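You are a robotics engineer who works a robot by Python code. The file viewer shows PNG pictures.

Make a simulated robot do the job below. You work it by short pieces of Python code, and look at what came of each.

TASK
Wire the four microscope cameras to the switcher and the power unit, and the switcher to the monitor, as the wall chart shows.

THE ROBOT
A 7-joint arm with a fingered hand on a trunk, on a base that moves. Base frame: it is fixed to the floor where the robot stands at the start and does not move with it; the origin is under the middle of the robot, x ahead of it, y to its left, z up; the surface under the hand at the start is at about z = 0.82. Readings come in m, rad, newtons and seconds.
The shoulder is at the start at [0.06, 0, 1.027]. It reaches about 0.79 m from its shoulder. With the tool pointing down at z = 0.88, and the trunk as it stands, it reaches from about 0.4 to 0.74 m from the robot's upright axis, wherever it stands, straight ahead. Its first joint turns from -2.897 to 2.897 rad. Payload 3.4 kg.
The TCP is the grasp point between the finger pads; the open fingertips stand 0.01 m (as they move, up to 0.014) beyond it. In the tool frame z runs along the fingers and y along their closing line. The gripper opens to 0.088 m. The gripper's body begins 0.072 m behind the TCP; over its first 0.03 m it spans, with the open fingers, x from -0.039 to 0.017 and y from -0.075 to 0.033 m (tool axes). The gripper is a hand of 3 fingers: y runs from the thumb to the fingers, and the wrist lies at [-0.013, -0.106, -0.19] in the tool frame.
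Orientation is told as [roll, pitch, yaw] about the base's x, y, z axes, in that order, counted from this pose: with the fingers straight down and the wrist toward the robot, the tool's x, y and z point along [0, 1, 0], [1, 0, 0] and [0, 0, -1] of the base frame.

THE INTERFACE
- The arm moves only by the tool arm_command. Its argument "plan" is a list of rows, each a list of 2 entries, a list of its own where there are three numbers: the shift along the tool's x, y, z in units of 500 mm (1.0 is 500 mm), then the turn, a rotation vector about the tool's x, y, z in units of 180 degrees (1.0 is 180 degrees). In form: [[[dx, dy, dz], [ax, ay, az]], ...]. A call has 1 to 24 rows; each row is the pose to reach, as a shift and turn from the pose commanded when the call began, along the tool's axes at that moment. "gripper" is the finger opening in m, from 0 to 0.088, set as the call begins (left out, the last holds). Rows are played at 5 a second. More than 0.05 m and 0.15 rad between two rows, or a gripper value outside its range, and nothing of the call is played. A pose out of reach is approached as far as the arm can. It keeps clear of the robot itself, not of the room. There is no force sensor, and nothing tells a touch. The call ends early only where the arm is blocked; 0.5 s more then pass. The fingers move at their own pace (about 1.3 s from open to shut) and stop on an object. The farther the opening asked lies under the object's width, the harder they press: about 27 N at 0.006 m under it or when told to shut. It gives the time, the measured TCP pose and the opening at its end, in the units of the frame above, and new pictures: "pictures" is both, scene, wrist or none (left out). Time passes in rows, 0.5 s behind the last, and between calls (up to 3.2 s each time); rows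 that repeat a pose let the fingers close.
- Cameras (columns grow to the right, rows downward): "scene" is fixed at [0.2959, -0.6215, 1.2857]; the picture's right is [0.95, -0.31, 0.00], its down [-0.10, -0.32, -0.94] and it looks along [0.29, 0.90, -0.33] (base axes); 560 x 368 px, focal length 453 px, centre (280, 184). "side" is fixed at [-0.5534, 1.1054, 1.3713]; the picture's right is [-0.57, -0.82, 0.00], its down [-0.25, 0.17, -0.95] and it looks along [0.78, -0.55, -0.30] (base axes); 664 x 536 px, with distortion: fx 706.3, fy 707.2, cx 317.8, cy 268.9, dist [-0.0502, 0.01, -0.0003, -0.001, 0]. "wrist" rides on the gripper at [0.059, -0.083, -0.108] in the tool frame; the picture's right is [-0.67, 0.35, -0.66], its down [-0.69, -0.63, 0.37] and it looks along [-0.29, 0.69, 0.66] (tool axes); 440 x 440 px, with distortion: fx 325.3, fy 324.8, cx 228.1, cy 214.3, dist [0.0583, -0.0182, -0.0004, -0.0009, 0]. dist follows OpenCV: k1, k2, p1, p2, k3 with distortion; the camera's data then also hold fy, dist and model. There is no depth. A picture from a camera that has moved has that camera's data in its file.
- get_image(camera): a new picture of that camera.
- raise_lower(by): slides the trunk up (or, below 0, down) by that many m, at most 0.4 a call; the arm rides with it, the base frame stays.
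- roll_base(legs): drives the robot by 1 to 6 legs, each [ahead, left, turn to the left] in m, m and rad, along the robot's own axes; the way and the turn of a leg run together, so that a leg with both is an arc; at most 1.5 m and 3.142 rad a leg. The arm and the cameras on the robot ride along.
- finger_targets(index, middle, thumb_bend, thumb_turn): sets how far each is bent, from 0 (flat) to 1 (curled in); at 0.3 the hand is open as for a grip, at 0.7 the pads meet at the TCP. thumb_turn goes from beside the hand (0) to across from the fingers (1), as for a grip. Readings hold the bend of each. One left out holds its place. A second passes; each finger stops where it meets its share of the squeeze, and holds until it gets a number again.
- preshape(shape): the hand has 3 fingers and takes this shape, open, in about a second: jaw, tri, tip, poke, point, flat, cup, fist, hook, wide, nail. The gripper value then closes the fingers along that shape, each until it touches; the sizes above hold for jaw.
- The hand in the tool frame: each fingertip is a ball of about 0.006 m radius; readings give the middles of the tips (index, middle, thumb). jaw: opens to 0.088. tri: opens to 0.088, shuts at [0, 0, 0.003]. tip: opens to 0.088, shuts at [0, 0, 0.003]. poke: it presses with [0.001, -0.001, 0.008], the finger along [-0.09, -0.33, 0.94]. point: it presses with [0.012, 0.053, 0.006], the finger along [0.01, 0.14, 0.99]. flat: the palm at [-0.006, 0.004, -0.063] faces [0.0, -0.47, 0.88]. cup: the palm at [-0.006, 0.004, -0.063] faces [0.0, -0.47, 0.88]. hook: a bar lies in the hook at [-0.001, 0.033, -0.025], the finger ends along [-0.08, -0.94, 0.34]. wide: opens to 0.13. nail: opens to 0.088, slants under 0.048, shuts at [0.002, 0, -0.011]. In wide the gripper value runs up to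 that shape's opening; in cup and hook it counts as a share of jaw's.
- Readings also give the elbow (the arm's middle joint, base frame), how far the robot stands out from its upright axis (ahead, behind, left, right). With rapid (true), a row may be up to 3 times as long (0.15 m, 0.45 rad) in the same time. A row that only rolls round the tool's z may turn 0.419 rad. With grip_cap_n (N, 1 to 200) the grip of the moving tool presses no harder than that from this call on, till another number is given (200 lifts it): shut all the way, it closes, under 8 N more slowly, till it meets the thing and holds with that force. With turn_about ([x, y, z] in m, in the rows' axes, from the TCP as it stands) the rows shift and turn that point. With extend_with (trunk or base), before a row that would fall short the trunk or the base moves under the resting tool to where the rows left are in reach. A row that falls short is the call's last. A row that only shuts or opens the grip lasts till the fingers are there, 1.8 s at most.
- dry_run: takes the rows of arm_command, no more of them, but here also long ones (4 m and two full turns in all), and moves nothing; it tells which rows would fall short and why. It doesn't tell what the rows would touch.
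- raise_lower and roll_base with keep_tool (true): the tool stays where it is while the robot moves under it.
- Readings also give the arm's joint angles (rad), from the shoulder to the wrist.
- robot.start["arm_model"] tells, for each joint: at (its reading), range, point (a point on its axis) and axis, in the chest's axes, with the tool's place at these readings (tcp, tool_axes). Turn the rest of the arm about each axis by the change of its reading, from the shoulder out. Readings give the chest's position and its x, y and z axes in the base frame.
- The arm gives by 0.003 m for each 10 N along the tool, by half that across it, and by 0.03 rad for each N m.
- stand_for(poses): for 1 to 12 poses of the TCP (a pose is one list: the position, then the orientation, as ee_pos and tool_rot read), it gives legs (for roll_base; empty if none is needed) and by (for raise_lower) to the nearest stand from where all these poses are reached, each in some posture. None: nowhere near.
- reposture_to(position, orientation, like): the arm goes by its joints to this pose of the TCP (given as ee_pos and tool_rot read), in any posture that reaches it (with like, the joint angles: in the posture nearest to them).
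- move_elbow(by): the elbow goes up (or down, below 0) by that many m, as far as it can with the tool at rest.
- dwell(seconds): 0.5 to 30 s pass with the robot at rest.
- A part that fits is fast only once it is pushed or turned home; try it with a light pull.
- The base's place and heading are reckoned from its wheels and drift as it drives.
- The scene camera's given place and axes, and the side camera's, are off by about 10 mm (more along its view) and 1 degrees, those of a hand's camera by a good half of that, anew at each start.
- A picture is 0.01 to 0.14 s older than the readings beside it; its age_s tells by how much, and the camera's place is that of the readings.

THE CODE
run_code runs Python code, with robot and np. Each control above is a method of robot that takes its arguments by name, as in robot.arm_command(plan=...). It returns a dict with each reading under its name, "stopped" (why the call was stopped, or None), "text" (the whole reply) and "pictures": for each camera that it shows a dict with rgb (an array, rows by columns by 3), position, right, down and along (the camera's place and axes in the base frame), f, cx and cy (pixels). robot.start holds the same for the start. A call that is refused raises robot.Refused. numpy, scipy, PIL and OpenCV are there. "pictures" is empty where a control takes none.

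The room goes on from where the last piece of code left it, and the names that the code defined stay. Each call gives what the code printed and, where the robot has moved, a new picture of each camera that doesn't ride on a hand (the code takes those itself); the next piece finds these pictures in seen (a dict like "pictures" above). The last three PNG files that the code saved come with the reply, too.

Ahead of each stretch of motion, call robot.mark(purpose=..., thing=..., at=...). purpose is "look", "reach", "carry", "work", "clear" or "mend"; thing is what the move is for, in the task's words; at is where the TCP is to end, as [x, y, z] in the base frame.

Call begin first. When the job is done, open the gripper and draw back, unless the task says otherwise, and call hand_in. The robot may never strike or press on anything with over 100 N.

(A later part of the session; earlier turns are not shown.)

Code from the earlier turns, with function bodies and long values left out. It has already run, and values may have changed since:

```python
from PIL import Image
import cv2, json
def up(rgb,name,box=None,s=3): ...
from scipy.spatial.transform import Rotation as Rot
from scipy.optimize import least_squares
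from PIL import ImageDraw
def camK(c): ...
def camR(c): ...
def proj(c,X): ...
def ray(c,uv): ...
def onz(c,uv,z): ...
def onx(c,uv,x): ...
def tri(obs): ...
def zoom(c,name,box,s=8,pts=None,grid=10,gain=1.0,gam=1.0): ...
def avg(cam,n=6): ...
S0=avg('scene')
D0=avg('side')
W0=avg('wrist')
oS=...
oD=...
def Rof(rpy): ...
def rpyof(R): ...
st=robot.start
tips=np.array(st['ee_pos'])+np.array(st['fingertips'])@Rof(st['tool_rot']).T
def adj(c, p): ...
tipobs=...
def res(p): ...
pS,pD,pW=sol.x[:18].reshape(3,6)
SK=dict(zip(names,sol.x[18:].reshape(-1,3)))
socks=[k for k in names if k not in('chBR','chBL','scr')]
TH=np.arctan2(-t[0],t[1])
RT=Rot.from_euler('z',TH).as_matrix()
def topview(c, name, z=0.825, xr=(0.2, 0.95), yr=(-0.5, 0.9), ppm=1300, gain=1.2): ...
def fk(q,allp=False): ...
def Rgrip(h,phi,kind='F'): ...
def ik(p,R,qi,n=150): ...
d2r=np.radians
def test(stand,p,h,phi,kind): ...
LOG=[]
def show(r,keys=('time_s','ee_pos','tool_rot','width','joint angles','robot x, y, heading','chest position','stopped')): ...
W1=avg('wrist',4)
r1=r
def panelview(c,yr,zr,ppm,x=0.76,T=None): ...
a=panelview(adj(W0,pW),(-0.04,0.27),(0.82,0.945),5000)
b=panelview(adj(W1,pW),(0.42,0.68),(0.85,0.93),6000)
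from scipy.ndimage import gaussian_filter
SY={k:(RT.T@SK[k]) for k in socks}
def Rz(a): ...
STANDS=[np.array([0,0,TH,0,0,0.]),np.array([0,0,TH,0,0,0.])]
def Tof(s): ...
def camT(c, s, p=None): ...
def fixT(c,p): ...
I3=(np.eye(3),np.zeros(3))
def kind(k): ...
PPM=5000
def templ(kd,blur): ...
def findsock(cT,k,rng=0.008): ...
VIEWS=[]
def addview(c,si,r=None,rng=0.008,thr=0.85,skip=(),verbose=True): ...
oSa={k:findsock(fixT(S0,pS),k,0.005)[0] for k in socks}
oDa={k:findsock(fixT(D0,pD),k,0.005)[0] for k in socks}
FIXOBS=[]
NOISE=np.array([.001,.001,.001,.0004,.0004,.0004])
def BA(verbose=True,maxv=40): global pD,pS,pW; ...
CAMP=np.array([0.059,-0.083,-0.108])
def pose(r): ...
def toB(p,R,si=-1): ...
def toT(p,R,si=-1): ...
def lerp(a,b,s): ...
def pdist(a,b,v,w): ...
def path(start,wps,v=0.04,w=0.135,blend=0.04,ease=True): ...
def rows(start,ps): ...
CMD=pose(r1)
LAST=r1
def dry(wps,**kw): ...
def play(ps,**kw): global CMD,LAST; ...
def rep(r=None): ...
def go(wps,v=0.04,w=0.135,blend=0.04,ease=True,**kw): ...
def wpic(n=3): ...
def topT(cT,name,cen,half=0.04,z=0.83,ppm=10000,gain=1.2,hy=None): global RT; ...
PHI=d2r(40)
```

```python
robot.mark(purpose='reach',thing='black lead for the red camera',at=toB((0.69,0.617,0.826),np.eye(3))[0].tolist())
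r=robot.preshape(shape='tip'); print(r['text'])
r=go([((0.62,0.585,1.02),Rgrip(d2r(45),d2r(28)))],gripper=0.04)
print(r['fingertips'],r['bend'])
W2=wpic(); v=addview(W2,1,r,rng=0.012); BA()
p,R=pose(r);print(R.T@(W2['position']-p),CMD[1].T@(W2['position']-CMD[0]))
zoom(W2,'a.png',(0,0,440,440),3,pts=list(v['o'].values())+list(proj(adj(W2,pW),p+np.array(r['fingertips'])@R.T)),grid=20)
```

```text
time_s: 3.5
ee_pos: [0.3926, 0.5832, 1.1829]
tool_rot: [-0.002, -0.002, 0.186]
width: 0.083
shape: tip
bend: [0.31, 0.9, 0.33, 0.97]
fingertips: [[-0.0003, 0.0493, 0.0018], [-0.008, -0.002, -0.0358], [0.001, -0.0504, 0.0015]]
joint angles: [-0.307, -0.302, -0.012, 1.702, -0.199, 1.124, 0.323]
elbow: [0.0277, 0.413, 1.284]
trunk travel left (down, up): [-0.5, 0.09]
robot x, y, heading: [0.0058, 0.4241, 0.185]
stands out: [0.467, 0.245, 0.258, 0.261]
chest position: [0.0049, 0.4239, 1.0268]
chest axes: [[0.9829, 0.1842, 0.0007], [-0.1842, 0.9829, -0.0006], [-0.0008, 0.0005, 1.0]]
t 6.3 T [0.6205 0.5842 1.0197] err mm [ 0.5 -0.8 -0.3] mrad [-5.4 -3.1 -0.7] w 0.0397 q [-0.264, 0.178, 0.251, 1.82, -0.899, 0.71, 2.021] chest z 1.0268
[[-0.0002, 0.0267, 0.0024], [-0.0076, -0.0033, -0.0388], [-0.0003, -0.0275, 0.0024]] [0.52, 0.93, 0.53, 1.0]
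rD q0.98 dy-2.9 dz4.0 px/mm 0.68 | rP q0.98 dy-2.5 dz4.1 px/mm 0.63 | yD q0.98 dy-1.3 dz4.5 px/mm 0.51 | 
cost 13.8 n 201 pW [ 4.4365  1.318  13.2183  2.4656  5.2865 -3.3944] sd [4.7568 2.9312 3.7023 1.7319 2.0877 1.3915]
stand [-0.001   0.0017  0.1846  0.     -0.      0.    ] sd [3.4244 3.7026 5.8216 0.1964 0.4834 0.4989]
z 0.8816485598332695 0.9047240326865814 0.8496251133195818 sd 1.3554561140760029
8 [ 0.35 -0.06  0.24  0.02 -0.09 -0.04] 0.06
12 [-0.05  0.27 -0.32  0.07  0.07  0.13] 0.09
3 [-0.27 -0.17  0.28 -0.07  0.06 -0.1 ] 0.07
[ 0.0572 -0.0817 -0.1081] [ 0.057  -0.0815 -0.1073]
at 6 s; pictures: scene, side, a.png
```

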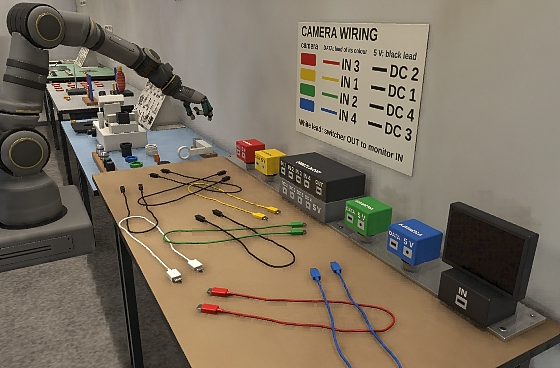

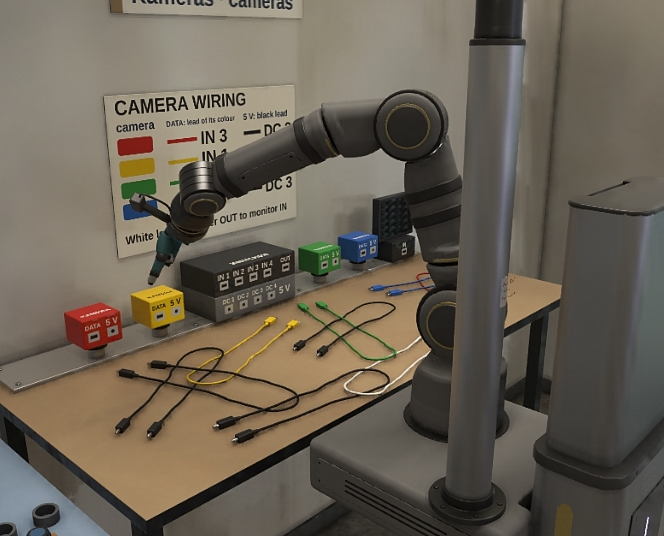

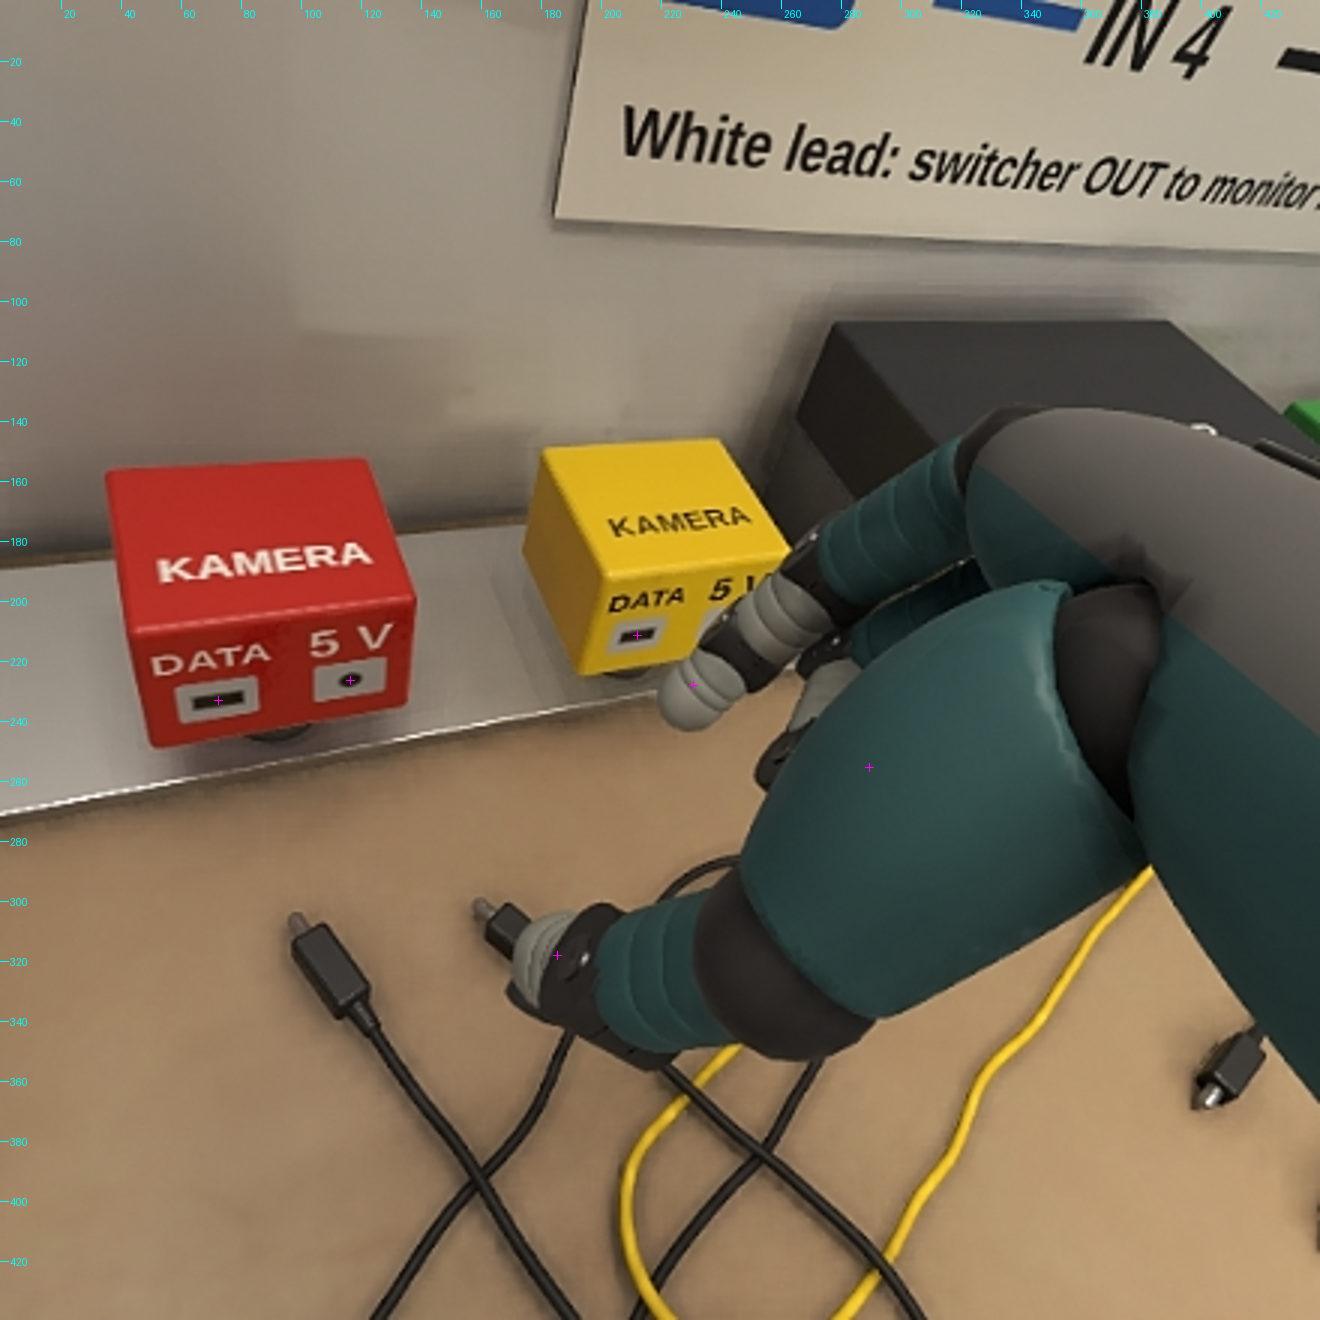

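```python
r=go([((0.675,0.613,0.878),Rgrip(d2r(19),PHI))],gripper=0.032)
print(r['fingertips'],r['bend'])
W3=wpic(); v=addview(W3,1,r,rng=0.01); BA()
p,R=pose(r);print(R.T@(W3['position']-p),CMD[1].T@(W3['position']-CMD[0]))
zoom(W3,'a.png',(0,0,440,440),3,pts=list(v['o'].values())+list(proj(adj(W3,pW),p+np.array(r['fingertips'])@R.T)),grid=20)
```

```text
t 7.9 T [0.6755 0.6121 0.8772] err mm [ 0.5 -0.9 -0.8] mrad [ 2.5  2.  -0.4] w 0.032 q [-0.534, 0.728, 0.087, 1.585, -1.316, 0.887, 3.005] chest z 1.0267
[[-0.0001, 0.0217, 0.0028], [-0.0076, -0.0028, -0.0403], [-0.0003, -0.0221, 0.0017]] [0.55, 0.93, 0.56, 1.0]
rD q0.96 dy2.7 dz0.5 px/mm 1.62 | rP q0.97 dy3.2 dz0.5 px/mm 1.32 | yD q0.98 dy4.9 dz0.8 px/mm 0.71 | yP q0.98 dy5.7 dz0.8 px/mm 0.59 | IN1 q0.98 dy8.2 dz0.6 px/mm 0.37 | IN2 q0.97 dy9.4 dz0.7 px/mm 0.32 | DC1 q0.98 dy8.2 dz1.6 px/mm 0.31 | DC2 q0.98 dy9.3 dz1.9 px/mm 0.27 | 
cost 25.0 n 223 pW [ 4.397   1.3351 13.5207  2.9016  4.7717 -3.4477] sd [1.5027 2.4752 2.6092 1.3377 0.9141 1.3271]
stand [-0.0002  0.0021  0.1845 -0.     -0.0003  0.    ] sd [2.0564 2.4155 3.2909 0.1966 0.4984 0.4951]
z 0.8816138361407015 0.9047242107366832 0.8496630146969646 sd 1.293564663164343
8 [ 0.16 -0.2   0.06 -0.17  0.13  0.03] 0.07
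12 [ 0.22  0.08 -0.62 -0.09  0.02  0.45] 0.11
3 [-0.24 -0.56  0.26 -0.8   0.03 -0.15] 0.07
8 [-0.15  0.75  0.75  1.53 -0.41 -0.33] 0.12
[ 0.058  -0.0825 -0.1071] [ 0.058  -0.0811 -0.1064]
at 8 s; pictures: scene, side, a.png
```

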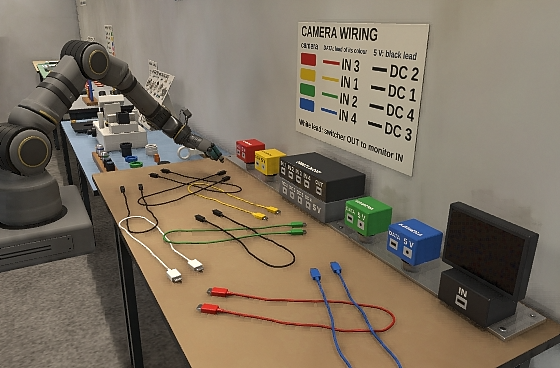

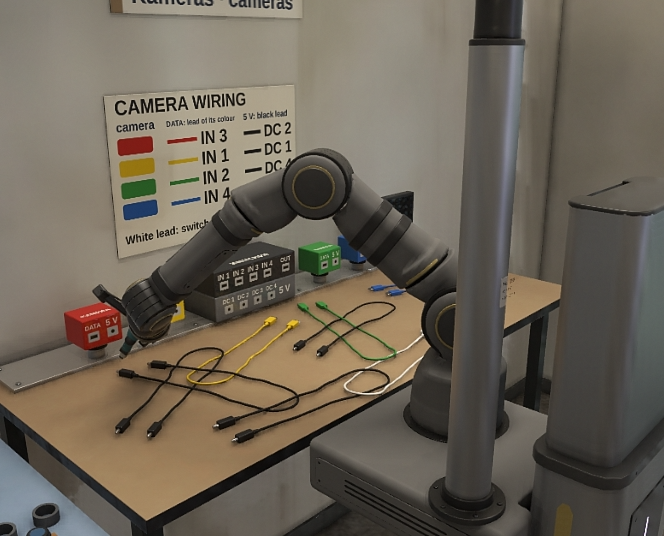

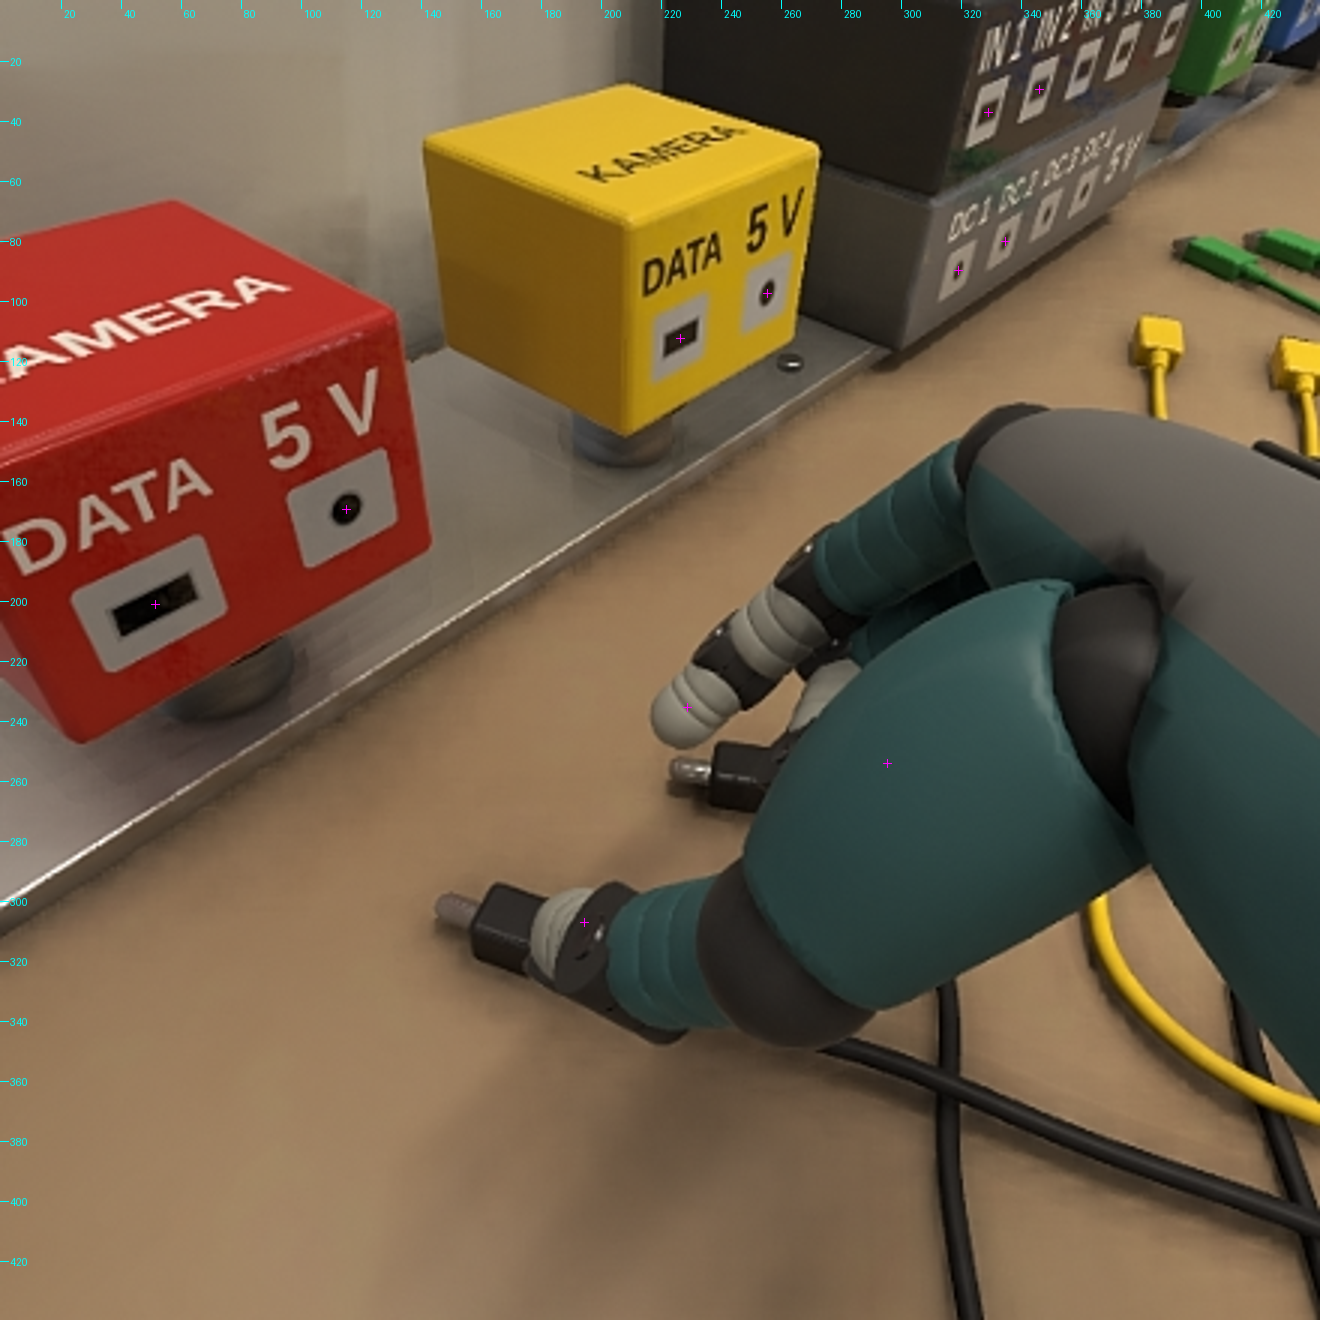

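```python
NOISE=np.array([.002,.002,.002,.0008,.0008,.0008])
BA()
def vcam(v): return camT(adj(v['c'],v['d']),STANDS[v['s']])
def refind(v,rng=0.004,thr=0.9):
    cT=vcam(v);o={}
    for k in socks:
        f=findsock(cT,k,rng)
        if f and f[1]>thr and f[4]>0.12: o[k]=f[0]
    v['o']=o; print(list(o))
for v in VIEWS: refind(v)
BA()
def sheet(ims,name):
    im=Image.new('RGB',(sum(a.width for a in ims),max(a.height for a in ims)));x=0
    for a in ims: im.paste(a,(x,0));x+=a.width
    im.save(name)
sheet([zoom(W2,None,(88,295,138,350),16,gam=0.7),zoom(W3,None,(140,280,200,335),16,gam=0.7)],'a.png')
zoom(W3,'b.png',(205,205,275,280),16,gam=0.7)
sheet([panelview and Image.fromarray(panelview(vcam(VIEWS[3]),(0.575,0.655),(0.865,0.90),20000,T=I3))],'c.png')
```

```text
cost 15.6 n 223 pW [ 3.8472  1.9293 15.0912  2.6744  3.5112 -3.493 ] sd [2.2684 3.1154 3.4462 1.6488 1.1206 1.4414]
stand [-0.0004  0.0034  0.1829 -0.     -0.      0.    ] sd [2.7578 3.0332 4.4093 0.1979 0.4887 0.4962]
z 0.8824017100771203 0.9054322149211914 0.8504118066589345 sd 1.3725611209046669
8 [-0.22 -0.33  0.07 -0.07  0.09 -0.14] 0.05
12 [ 0.13  0.69 -0.88  0.2   0.17  0.57] 0.1
3 [-0.14 -1.57  0.35 -0.71 -0.02 -0.07] 0.02
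8 [ 0.47  1.31  1.22  0.64 -0.15 -0.43] 0.07
['IN4', 'OUT', 'DC4', 'gD', 'gP', 'bD', 'bP', 'MON']
['rD', 'rP', 'yD', 'yP', 'IN1', 'DC1', 'DC2', 'gD', 'gP', 'bD', 'bP', 'MON']
['rD', 'rP', 'yD']
['rD', 'rP', 'yD', 'yP', 'IN1', 'IN2', 'IN3', 'IN4', 'OUT', 'DC1', 'DC2', 'DC3', 'DC4', 'gD']
cost 15.9 n 235 pW [ 3.5086  1.8616 15.1602  2.7926  3.4057 -3.5001] sd [2.0341 3.0727 3.4168 1.6125 1.067  1.426 ]
stand [-0.0005  0.0034  0.1827 -0.     -0.      0.    ] sd [2.7    2.9954 4.3185 0.1979 0.4884 0.4948]
z 0.8824104433550258 0.905420514903846 0.8503960985685937 sd 1.3516162149540898
8 [-0.23 -0.32  0.07 -0.07  0.1  -0.13] 0.05
12 [ 0.1   0.67 -0.86  0.18  0.18  0.59] 0.1
3 [-0.12 -1.55  0.36 -0.69 -0.03 -0.06] 0.02
14 [ 0.47  1.29  1.21  0.65 -0.16 -0.47] 0.08
at 8 s; pictures: a.png, b.png, c.png
```

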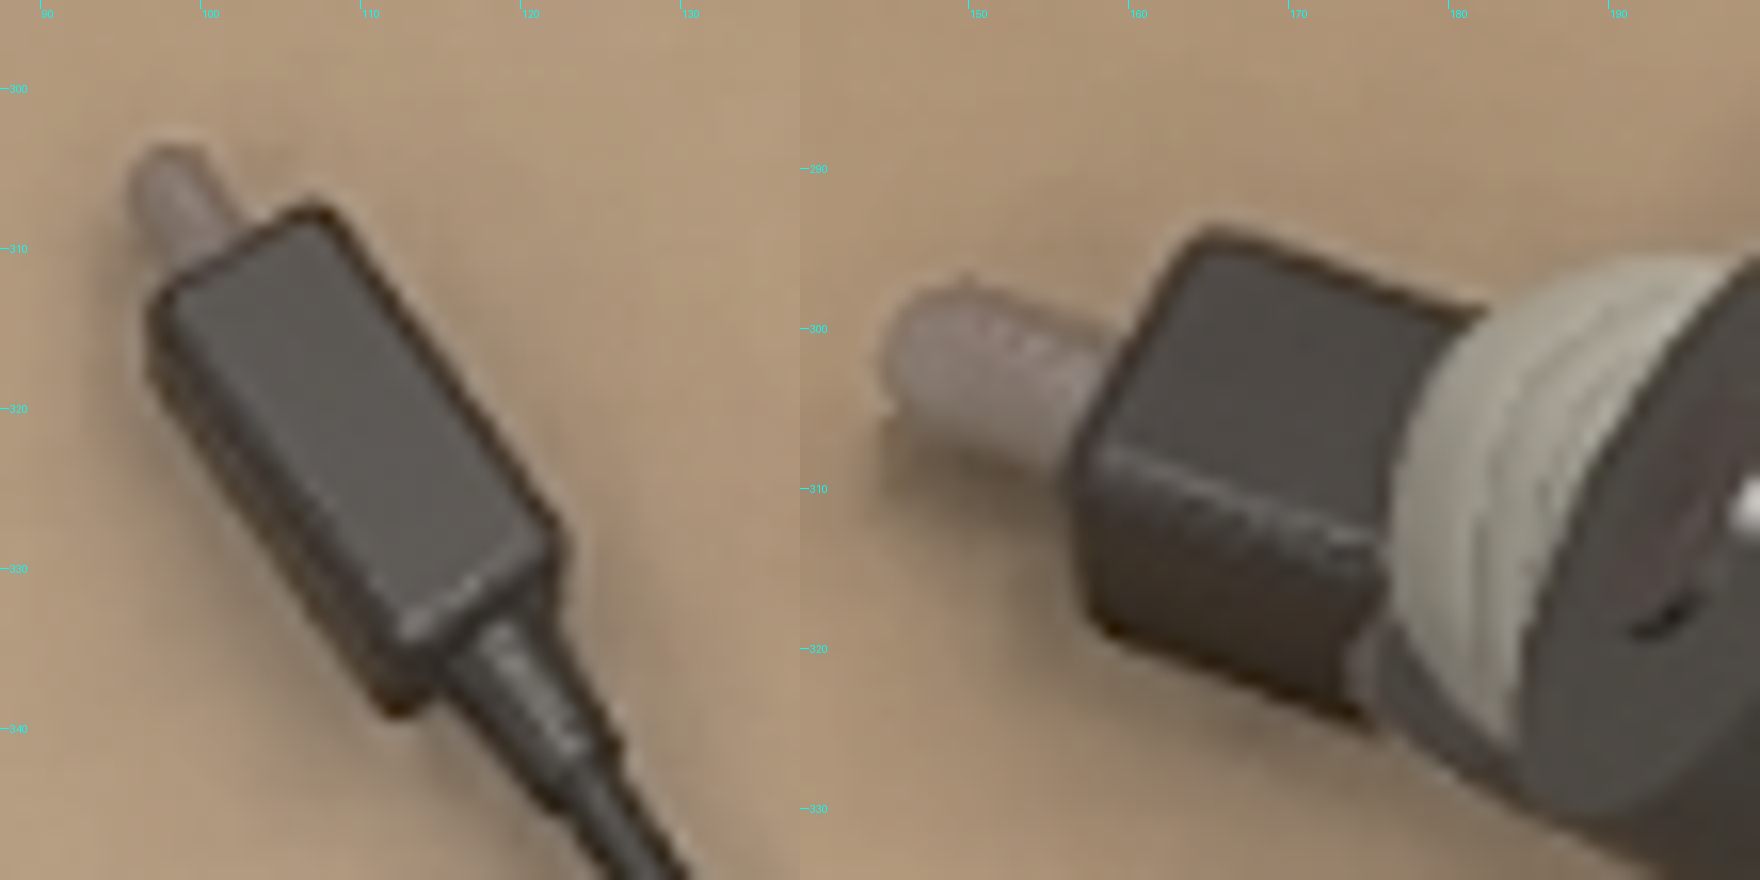

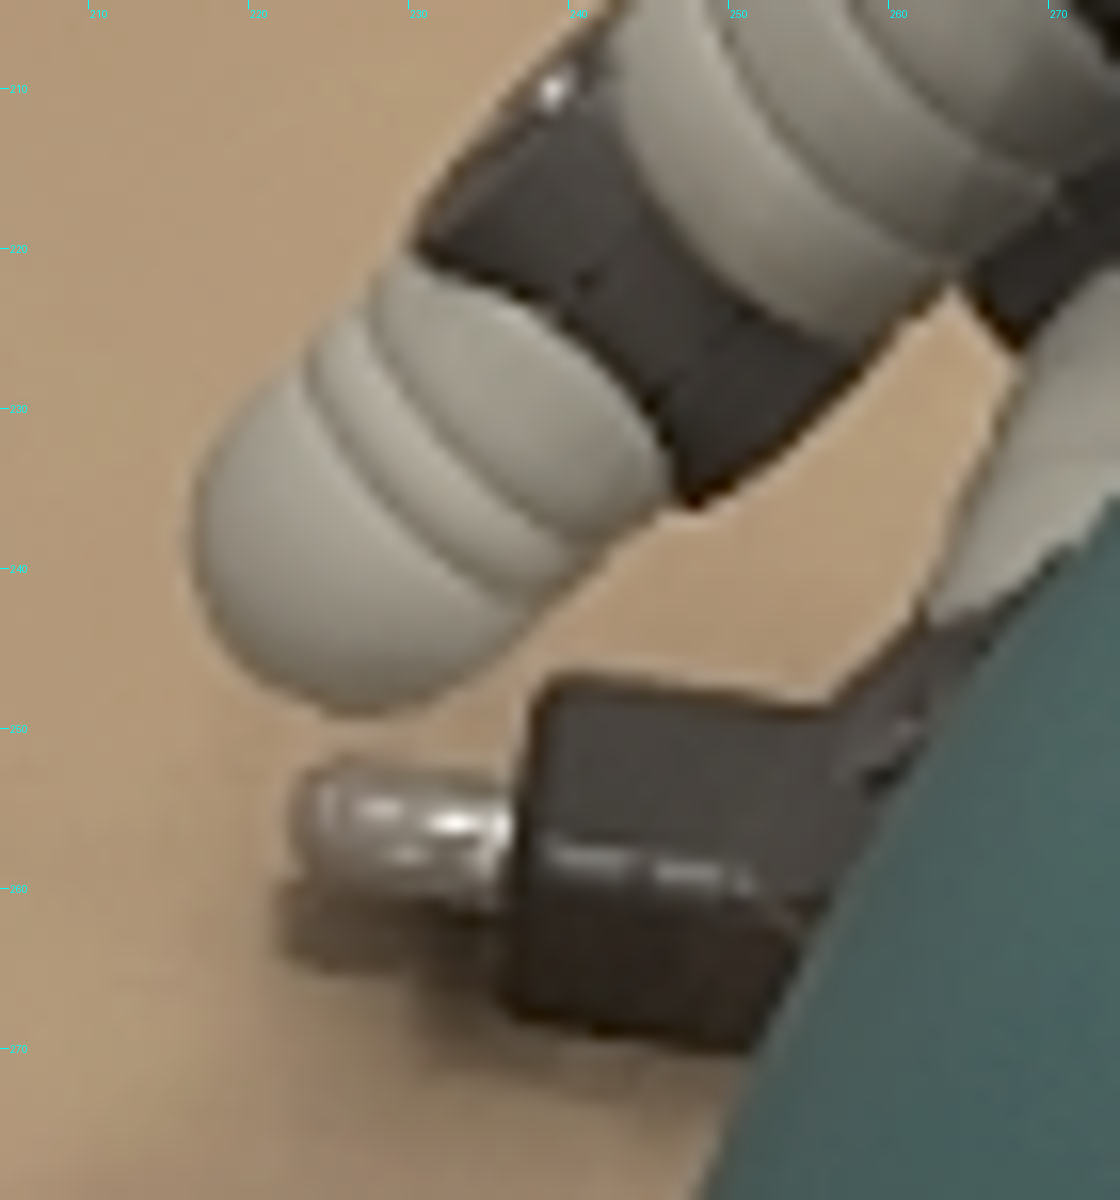

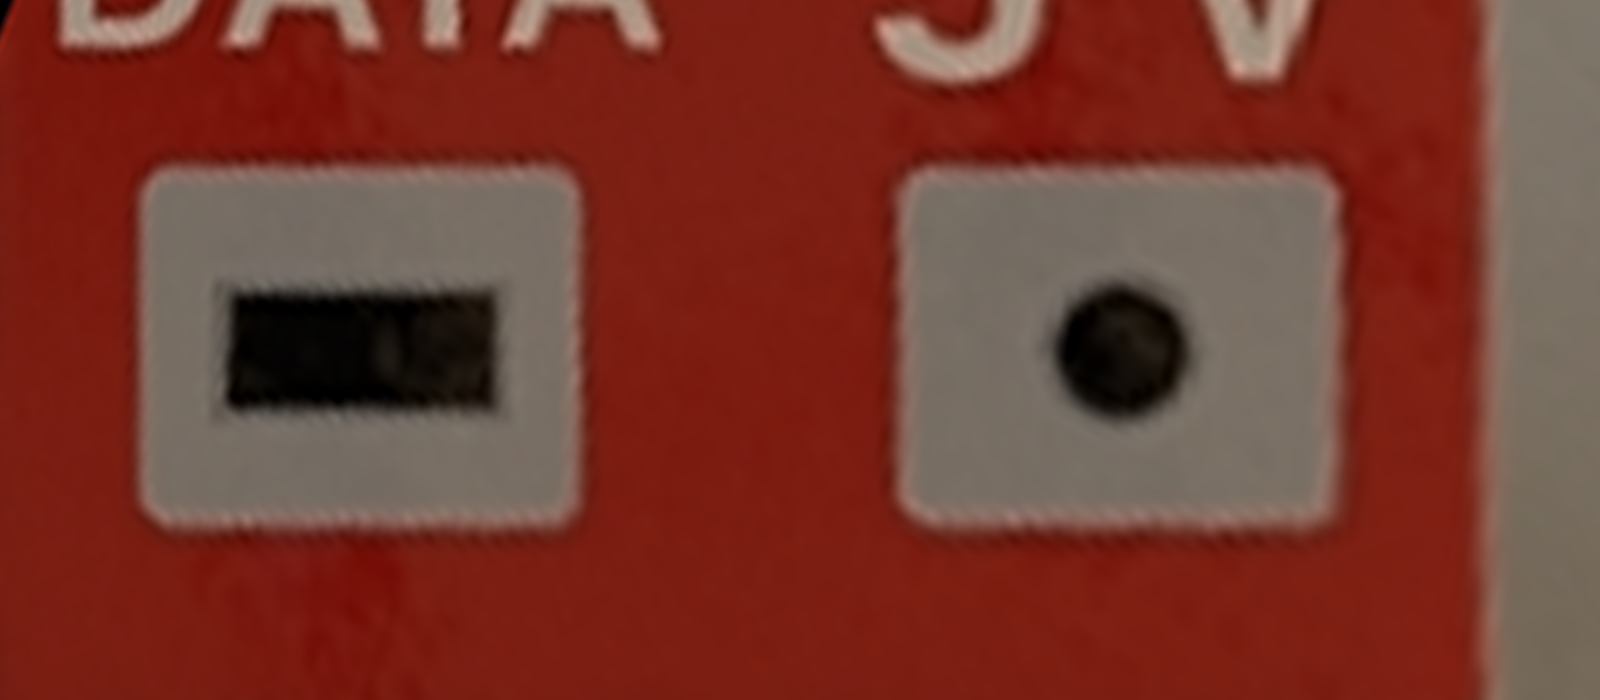

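```python
from scipy.ndimage import map_coordinates
from scipy.spatial import ConvexHull
RC=np.mean([camR(v['c'])@Rof(v['r']['tool_rot']) for v in VIEWS],0);u,s,vt=np.linalg.svd(RC);RC=u@vt;print(RC)
def toolcam(p=None,c=None):
    d=dict(c or W3);d['position']=CAMP.copy();d['right'],d['down'],d['along']=RC;return adj(d,pW if p is None else p)
def fib(n):
    i=np.arange(n)+.5;z=1-2*i/n;a=np.pi*(1+5**.5)*i;return np.c_[np.sqrt(1-z*z)*np.cos(a),np.sqrt(1-z*z)*np.sin(a),z]
SPH=np.r_[fib(60),np.eye(3),-np.eye(3)]
def rbox(x0,x1,w,h,r):
    C=np.array([[x,y,z] for x in(x0+r,x1-r) for y in(-w/2+r,w/2-r) for z in(-h/2+r,h/2-r)]);return (C[:,None]+r*SPH[None]).reshape(-1,3)
# plug frame: origin = middle of the body's front face, x toward the tip
DIM={'dc':dict(L=.026,W=.011,H=.011,r=.0013,tl=.009,tw=.0055,th=.0055),'usb':dict(L=.026,W=.015,H=.009,r=.0012,tl=.009,tw=.012,th=.0045),'hd':dict(L=.026,W=.02,H=.011,r=.0012,tl=.009,tw=.014,th=.0045)}
def model(kd,D=None):
    D=D or DIM[kd];body=rbox(-D['L'],0,D['W'],D['H'],D['r'])
    if kd=='dc':
        a=np.linspace(0,2*np.pi,32,endpoint=False)
        t=np.concatenate([np.c_[np.full(32,x),rr*np.cos(a),rr*np.sin(a)] for x,rr in((0,D['tw']/2),(D['tl']-.0012,D['tw']/2),(D['tl'],D['tw']/2-.0009))])
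    else:
        t=np.array([[x,sy*(D['tw']/2-e),sz*(D['th']/2-e)] for x,e in((0,0),(D['tl']-.001,0),(D['tl'],.0006)) for sy in(-1,1) for sz in(-1,1)])
    return body,t
def hull2(uv): return uv[ConvexHull(uv).vertices]
def samples(H,step=1.5):
    E=np.roll(H,-1,0)-H;l=np.linalg.norm(E,axis=1);cs=np.r_[0,np.cumsum(l)];s=np.arange(0,cs[-1],step);i=np.searchsorted(cs,s,'right')-1
    n=np.c_[E[i,1],-E[i,0]]/l[i,None];return H[i]+E[i]*((s-cs[i])/l[i])[:,None],n
def inside(H,P,m=0):
    h=H.astype(np.float32).reshape(-1,1,2);return np.array([cv2.pointPolygonTest(h,(float(a),float(b)),True)>-m for a,b in P],bool)
def edges(rgb,P,N,rng,minc=6):
    t=np.arange(-rng-.5,rng+.51,.25);Q=P[:,None]+N[:,None]*t[None,:,None]
    I=np.stack([map_coordinates(rgb[...,k],[Q[...,1],Q[...,0]],order=1,mode='nearest') for k in range(3)],-1)
    G=np.linalg.norm(I[:,4:]-I[:,:-4],axis=2);tt=t[2:-2];G=gaussian_filter(G,(0,1.2))
    j=(G*np.exp(-(tt/(1.5*rng))**2)).argmax(1);j=np.clip(j,1,len(tt)-2);ar=np.arange(len(P))
    a,b,c=G[ar,j-1],G[ar,j],G[ar,j+1];d=np.clip((a-c)/(2*(a-2*b+c)-1e-9),-1,1)
    off=tt[j]+d*.25;ok=(b>minc)&(abs(off)<rng-.2)&(P.min(1)>2)&(P[:,0]<rgb.shape[1]-3)&(P[:,1]<rgb.shape[0]-3)
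    return P+N*off[:,None],ok,b
def fitball(c,X,r=0.0057,a0=70,a1=200):
    rgb=c['rgb'].astype(float);ct=toolcam();uv=proj(ct,X)[0];rad=325*r/np.linalg.norm(X-ct['position'])
    a=d2r(np.linspace(a0,a1,30));N=np.c_[np.cos(a),np.sin(a)]
    for rng in(3,1.5,1.5):
        E,ok,_=edges(rgb,uv+rad*N,N,rng)
        s=least_squares(lambda p:np.linalg.norm(E[ok]-p[:2],axis=1)-p[2],np.r_[uv,rad],loss='soft_l1',f_scale=.2);uv,rad=s.x[:2],s.x[2]
    return uv,rad/325*np.linalg.norm(X-ct['position']),np.std(s.fun),uv-proj(ct,X)[0]
for v in VIEWS[2:]: print(fitball(v['c'],np.array(v['r']['fingertips'][0])))
def handmask(r,closed=False):
    ct=toolcam();ft=np.array(r['fingertips']);th=proj(ct,ft[2])[0];ix=proj(ct,ft[0])[0]
    m=np.zeros((440,440),np.uint8);I=lambda p:tuple(int(round(x)) for x in p)
    cv2.circle(m,I(th+[-2,4]),19,1,-1);cv2.line(m,I(th+[6,8]),(262,315),1,48)
    cv2.fillPoly(m,[np.array([(235,290),(247,265),(262,240),(285,215),(320,195),(320,140),(440,140),(440,360),(380,295),(290,345),(260,355),(232,340)])],1)
    if not closed: cv2.line(m,I(ix),(275,190),1,30);cv2.line(m,(275,190),(330,150),1,32)
    return m>0
def Rplug(a): return Rot.from_euler('ZYX',a).as_matrix()   # heading, pitch(+ = tip down), roll
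def fitplug(kd,cams,x0,sig,masks=None,free=(),rngs=(4,2.5,1.5,1.2),name=None,tongue=1.0,s=12,R0_=np.eye(3)):
    D0_=dict(DIM[kd]);x=np.r_[x0,[D0_[k] for k in free]];xp=x.copy();sg=np.r_[sig,[.001]*len(free)]
    masks=masks or [None]*len(cams)
    def parts(x):
        D=dict(D0_);D.update(zip(free,x[6:]));R=R0_@Rplug(x[3:6]);return [m@R.T+x[:3] for m in model(kd,D)]
    for rng in rngs:
        S=[];pp=parts(x)
        for ci,c in enumerate(cams):
            Hs=[hull2(proj(c,m)) for m in pp];R=R0_@Rplug(x[3:6]);behind=(c['position']-x[:3])@R[:,0]<0
            rel=hull2(proj(c,rbox(-D0_['L']-.012,-D0_['L']+.001,.0065,.0065,.002)@R.T+x[:3]))
            for pi in(0,1):
                P,N=samples(Hs[pi],1.0);keep=~inside(Hs[1-pi],P,1.0) if (pi==1 or not behind) else np.ones(len(P),bool)
                keep&=~inside(rel,P,1.0)
                if masks[ci] is not None: keep&=~masks[ci][np.clip(P[:,1].round().astype(int),0,439),np.clip(P[:,0].round().astype(int),0,439)]
                if keep.sum()==0: continue
                P,N=P[keep],N[keep];E,ok,b=edges(c['rgb'].astype(float),P,N,rng)
                if ok.sum(): S.append((ci,pi,E[ok],N[ok],np.minimum(1,b[ok]/25)*(tongue if pi else 1)))
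        def res(x):
            pp=parts(x);r=[(x-xp)/sg]
            for ci,pi,E,N,wt in S:
                H=hull2(proj(cams[ci],pp[pi]));Ed=np.roll(H,-1,0)-H;l=np.linalg.norm(Ed,axis=1);n=np.c_[Ed[:,1],-Ed[:,0]]/l[:,None]
                r.append(((E[:,None]-H[None])*n[None]).sum(2).max(1)*wt/0.4)
            return np.concatenate(r)
        def loss(z):
            n=len(x);rho=np.array([np.log1p(z),1/(1+z),-1/(1+z)**2]) if rng<2 else np.array([2*(np.sqrt(1+z)-1),(1+z)**-.5,-.5*(1+z)**-1.5])
            rho[0,:n]=z[:n];rho[1,:n]=1;rho[2,:n]=0;return rho
        sol=least_squares(res,x,x_scale=np.r_[[.001]*3,[.03]*3,[.001]*len(free)],loss=loss,max_nfev=15);x=sol.x
    sd=np.sqrt(np.diag(np.linalg.pinv(sol.jac.T@sol.jac)))
    print('plug',x[:3],'deg',np.degrees(x[3:6]).round(1),dict(zip(free,(x[6:]*1e3).round(2))),'sd',(sd[:3]*1e3).round(2),np.degrees(sd[3:6]).round(1),'n',len(sol.fun),'med px',round(np.median(abs(sol.fun))*.4,2))
    ims=[];pp=parts(x)
    for ci,c in enumerate(cams):
        uv=proj(c,np.concatenate(pp));b=np.r_[uv.min(0)-12,uv.max(0)+12].astype(int);sc=min(s*2,700//max(b[2]-b[0],b[3]-b[1]))
        im=zoom(c,None,tuple(b),sc,gam=0.7);d=ImageDraw.Draw(im)
        for m in pp:
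            H=(hull2(proj(c,m))-b[:2]+.5)*sc;d.polygon([tuple(h) for h in H],outline=(0,255,0))
        for cj,pi,E,N,wt in S:
            if cj==ci:
                for e in (E-b[:2]+.5)*sc: d.ellipse([e[0]-1.5,e[1]-1.5,e[0]+1.5,e[1]+1.5],fill=(255,0,255))
        ims.append(im)
    if name: sheet(ims,name)
    return x,ims
x,_=fitplug('dc',[vcam(v) for v in VIEWS[1:4]],[.7025,.621,.826,d2r(18),0,0],[.005,.005,.005,.2,.002,.002],[None,None,handmask(VIEWS[3]['r'])],free=('L','W','H','tl','tw'),name='a.png',rngs=(5,4,2.5,1.5,1.2))
```

```text
[[-0.6702  0.348  -0.6556]
 [-0.6852 -0.6294  0.3664]
 [-0.2851  0.6948  0.6603]]
(array([228.8567, 234.9966]), np.float64(0.004541476390272474), np.float64(0.48981401793126783), array([-4.0434,  3.2097]))
(array([227.462 , 238.1312]), np.float64(0.005787907760021489), np.float64(0.1386692709167024), array([-1.5892, -0.3425]))
plug [0.7034 0.6225 0.8265] deg [19.6  0.   0. ] {'L': np.float64(27.19), 'W': np.float64(11.66), 'H': np.float64(11.51), 'tl': np.float64(9.25), 'tw': np.float64(5.26)} sd [0.11 0.06 0.19] [0.2 0.1 0.1] n 264 med px 0.11
at 8 s; pictures: a.png
```

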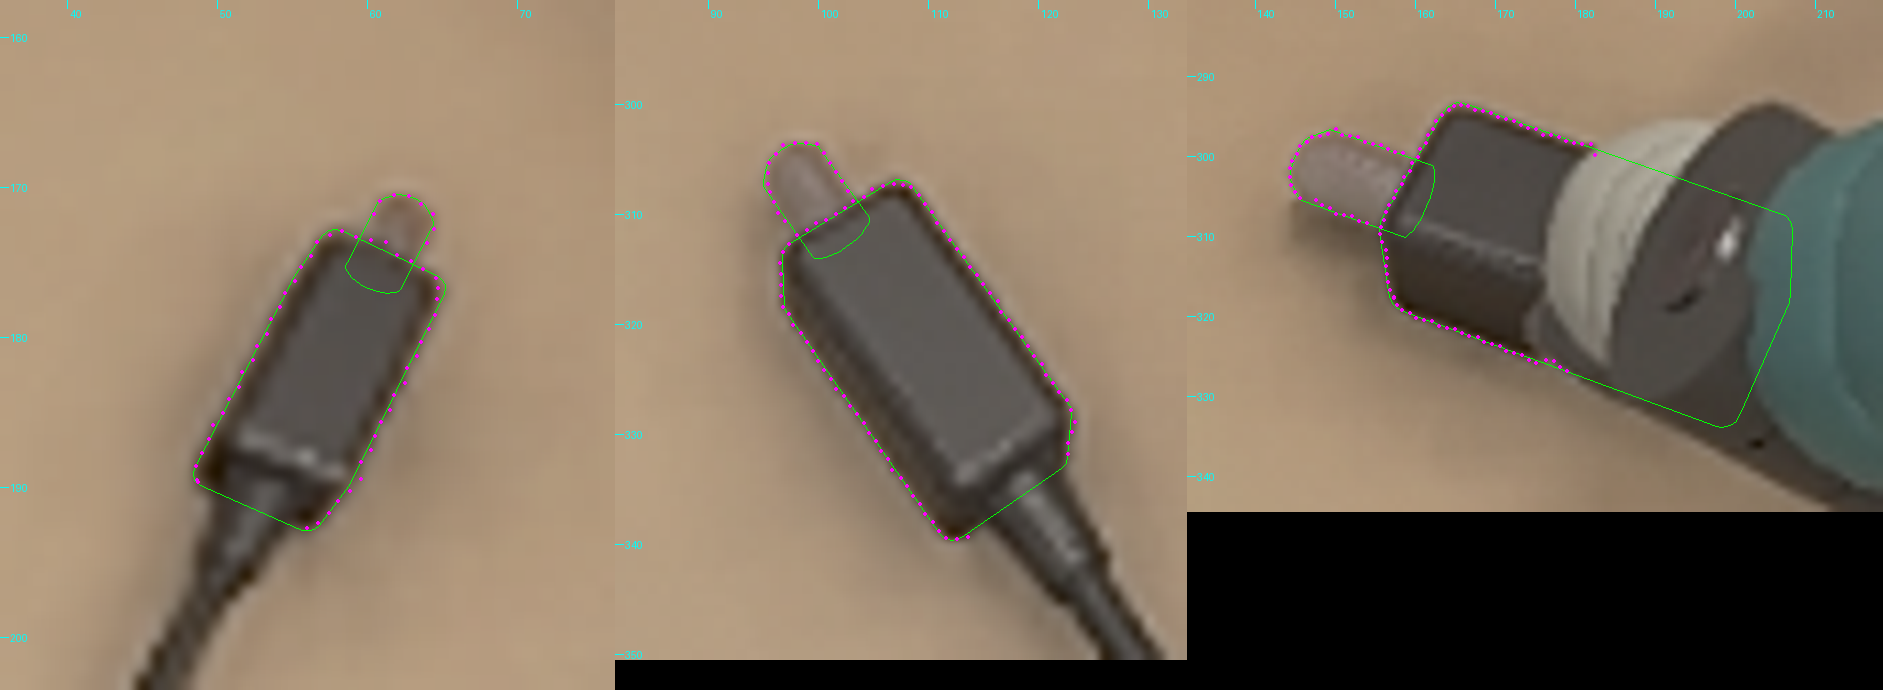

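```python
DIM['dc'].update(L=.0268,W=.0114,H=.0114,tl=.0092,tw=.0054,th=.0054)
TIPOBS=[(np.array(VIEWS[3]['r']['fingertips'][0]),np.array([227.46,238.13]))]
def BA(verbose=True,maxv=24):
    global pS,pD,pW
    V=[v for v in VIEWS if len(v['o'])>0]
    if len(V)>maxv: V=V[:maxv//2]+V[-maxv//2:]
    ns=len(STANDS)
    x0=np.r_[pS,pD,pW,np.array([SY[k][1:] for k in socks]).ravel(),np.ravel(STANDS),np.ravel([v['d'] for v in V])]
    i1=18+2*len(socks);i2=i1+6*ns
    def res(x,det=False):
        Y=np.c_[np.full(len(socks),.76),x[18:i1].reshape(-1,2)];Z=dict(zip(socks,Y));S=x[i1:i2].reshape(-1,6);D=x[i2:].reshape(-1,6)
        cs={'S':fixT(S0,x[0:6]),'D':fixT(D0,x[6:12])};r=[]
        r.append(((proj(cs['S'],Y)-[oSa[k] for k in socks])/0.15).ravel());r.append(((proj(cs['D'],Y)-[oDa[k] for k in socks])/0.12).ravel())
        for n,si,Pb,uv,sg in FIXOBS:
            R,t=Tof(S[si]); r.append((proj(cs[n],R.T@(Pb-t))[0]-uv)/sg)
        r.append(((proj(toolcam(x[12:18]),[a for a,b in TIPOBS])-[b for a,b in TIPOBS])/0.8).ravel())
        r+=[x[0:3]/0.015,x[3:6]/[.01,.01,.02],x[6:9]/0.015,x[9:12]/[.01,.01,.02],x[12:15]/0.008,x[15:18]/.005]
        r.append([(Z['IN3'][1]-0.258)/1e-4])
        for g in (['rD','rP','yD','yP','gD','gP','bD','bP'],['IN1','IN2','IN3','IN4','OUT'],['DC1','DC2','DC3','DC4','MON']):
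            z=np.array([Z[k][2] for k in g]); r.append((z-z.mean())/0.0001)
        for a,b,dd in [('IN1','IN2',.04),('IN2','IN3',.04),('IN3','IN4',.04),('DC1','DC2',.04),('DC2','DC3',.04),('DC3','DC4',.04),('rD','rP',.038),('yD','yP',.038),('gD','gP',.038),('bD','bP',.038),('rD','yD',.14),('gD','bD',.14)]:
            r.append([(Z[a][1]-Z[b][1]-dd)/0.0001])
        for s in S: r.append(s[3:]/[.0002,.0005,.0005])
        for j in range(ns): r.append((S[j,:3]-STANDS[j][:3])/0.03)
        dets=[]
        for v,d in zip(V,D):
            cT=camT(adj(v['c'],d),S[v['s']],x[12:18]); ks=list(v['o'])
            e=proj(cT,[Z[k] for k in ks])-[v['o'][k] for k in ks]; r.append(e.ravel()/0.12); r.append(d/NOISE); dets.append(np.abs(e).max())
        return dets if det else np.concatenate(r)
    sol=least_squares(res,x0,x_scale=0.001,loss='soft_l1',f_scale=2.5,max_nfev=10)
    x=sol.x;pS,pD,pW=x[:18].reshape(3,6)
    for k,yz in zip(socks,x[18:i1].reshape(-1,2)): SY[k][1:]=yz
    for i,s in enumerate(x[i1:i2].reshape(-1,6)): STANDS[i]=s
    for v,d in zip(V,x[i2:].reshape(-1,6)): v['d']=d
    cov=np.sqrt(np.diag(np.linalg.inv(sol.jac.T@sol.jac)))
    if verbose:
        print('cost',round(sol.cost,1),'n',len(sol.fun),'pW',pW*1e3,'sd',cov[12:18]*1e3)
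        print('stand',STANDS[-1],'sd',cov[i2-6:i2]*1e3); print('z',SY['rP'][2],SY['IN1'][2],SY['DC1'][2],'sd',cov[19]*1e3)
        for v,e in list(zip(V,res(x,True)))[-6:]: print(len(v['o']),(v['d']*1e3).round(2),round(e,2))
BA()
def vtool(v):
    c=camT(adj(v['c'],v['d']),STANDS[v['s']],np.zeros(6));R=camR(c).T@RC;return c['position']-R@CAMP,R
def pnp(v):
    ks=list(v['o'])
    if not ks: return 0,np.array([.8,.8,.8])
    def res(d):
        return np.r_[(proj(camT(adj(v['c'],d),STANDS[v['s']]),[SY[k] for k in ks])-[v['o'][k] for k in ks]).ravel()/0.12,d/NOISE]
    s=least_squares(res,v['d'],x_scale=.001,loss='soft_l1',f_scale=2.5);v['d']=s.x
    return np.abs(s.fun[:-6]).max()*.12,np.sqrt(np.diag(np.linalg.inv(s.jac.T@s.jac)))[3:]*1e3
OFF=(np.zeros(3),np.eye(3))   # true(T) = cmd(T) + OFF
def setoff(v):
    global OFF
    p,R=vtool(v);pc,Rc=toT(*CMD);OFF=(p-pc,R@Rc.T)
def here(skip=(),rng=0.008,thr=0.9,upd=True):
    c=wpic();v=addview(c,len(STANDS)-1,LAST,rng=rng,thr=thr,skip=skip,verbose=False);pnp(v)
    if v['o']:
        cT=vcam(v);v['o']={}
        for k in socks:
            f=None if k in skip else findsock(cT,k,0.003)
            if f and f[1]>thr and f[4]>0.12: v['o'][k]=f[0]
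    e,sd=pnp(v);v['cmd']=CMD
    if upd: setoff(v)
    print('here',vtool(v)[0],'off',(OFF[0]*1e3).round(1),(Rot.from_matrix(OFF[1]).as_rotvec()*1e3).round(1),list(v['o']),'res',round(e,2),'d',(v['d']*1e3).round(1))
    return v
def goT(wps,**kw): return go([(np.array(p)-OFF[0],OFF[1].T@R) for p,R in wps],**kw)
def cur():
    p,R=toT(*CMD);return p+OFF[0],OFF[1]@R
setoff(VIEWS[3]);print(OFF)
x,_=fitplug('dc',[vcam(v) for v in VIEWS[1:4]],x[:6],[.005,.005,.005,.2,.002,.002],[None,None,handmask(VIEWS[3]['r'])])
ZT=x[2]-0.0056;print('table',ZT)
BALL=np.array([0,0,0.0028])
def grippose(x,back=0.0155,hz=0.0068,phi=PHI,kind='F'):
    R=Rgrip(x[3],phi,kind);f=np.array([np.cos(x[3]),np.sin(x[3]),0]);b=np.r_[x[:2],ZT+hz]-back*f
    return b-R@BALL,R
G=grippose(x);print(G[0]);xB1=x
r=goT([(G[0]+[-.002,0,0.02],G[1]),G],v=0.02)
v=here();
x2,ims=fitplug('dc',[vcam(v)],x[:6],[.003,.003,.0002,.1,.002,.002],[handmask(r)],name='b.png')
p,R=vtool(v);print('balls in plug frame',(p+np.array(r['fingertips'])[[0,2]]@R.T-x2[:3])@Rplug(x2[3:6]))
zoom(v['c'],'a.png',(0,0,440,440),3,pts=list(v['o'].values()),grid=20)
```

```text
cost 17.2 n 243 pW [ 3.5397  1.0314 14.3879  3.6404  3.571  -3.497 ] sd [1.9497 2.4671 2.7546 0.588  0.5164 1.3696]
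stand [-0.0002  0.0024  0.1837 -0.     -0.      0.    ] sd [2.4539 1.9766 3.5022 0.1975 0.4869 0.4936]
z 0.8825109621306776 0.905507547857182 0.8504881103854327 sd 1.1119401916549958
8 [-0.14 -0.38  0.09 -0.19  0.04 -0.04] 0.05
12 [ 0.01  0.42 -1.07  0.09  0.3   0.55] 0.1
3 [-0.14 -1.66  0.37 -0.74 -0.02 -0.12] 0.01
14 [ 0.6   1.29  1.4   0.56 -0.35 -0.46] 0.07
(array([ 0.0001, -0.002 , -0.0014]), array([[ 1.    ,  0.0011,  0.0014],
       [-0.0011,  1.    , -0.0008],
       [-0.0014,  0.0008,  1.    ]]))
plug [0.7033 0.6225 0.8267] deg [19.7  0.   0.1] {} sd [0.11 0.07 0.21] [0.2 0.1 0.1] n 253 med px 0.16
table 0.8211456614161541
[0.687  0.6167 0.8301]
t 9.2 T [0.6865 0.6178 0.8313] err mm [-0.5 -0.8 -0.2] mrad [ 2.1  0.9 -4.7] w 0.032 q [-0.752, 0.89, -0.22, 1.489, -1.15, 0.721, 3.009] chest z 1.0265
here [0.6873 0.6165 0.8307] off [ 0.4 -2.1 -0.8] [ 2.4  2.6 -3.8] ['rD', 'rP', 'yD', 'yP', 'DC1', 'DC2', 'DC3', 'DC4'] res 0.05 d [-0.   1.9  1.  -0.6 -0.1  0.4]
plug [0.7032 0.6226 0.8269] deg [20.   0.   0.1] {} sd [0.11 0.09 0.17] [0.2 0.1 0.1] n 180 med px 0.14
balls in plug frame [[-0.0155 -0.022   0.0016]
 [-0.016   0.0218  0.0023]]
at 9 s; pictures: scene, side, b.png, a.png
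```

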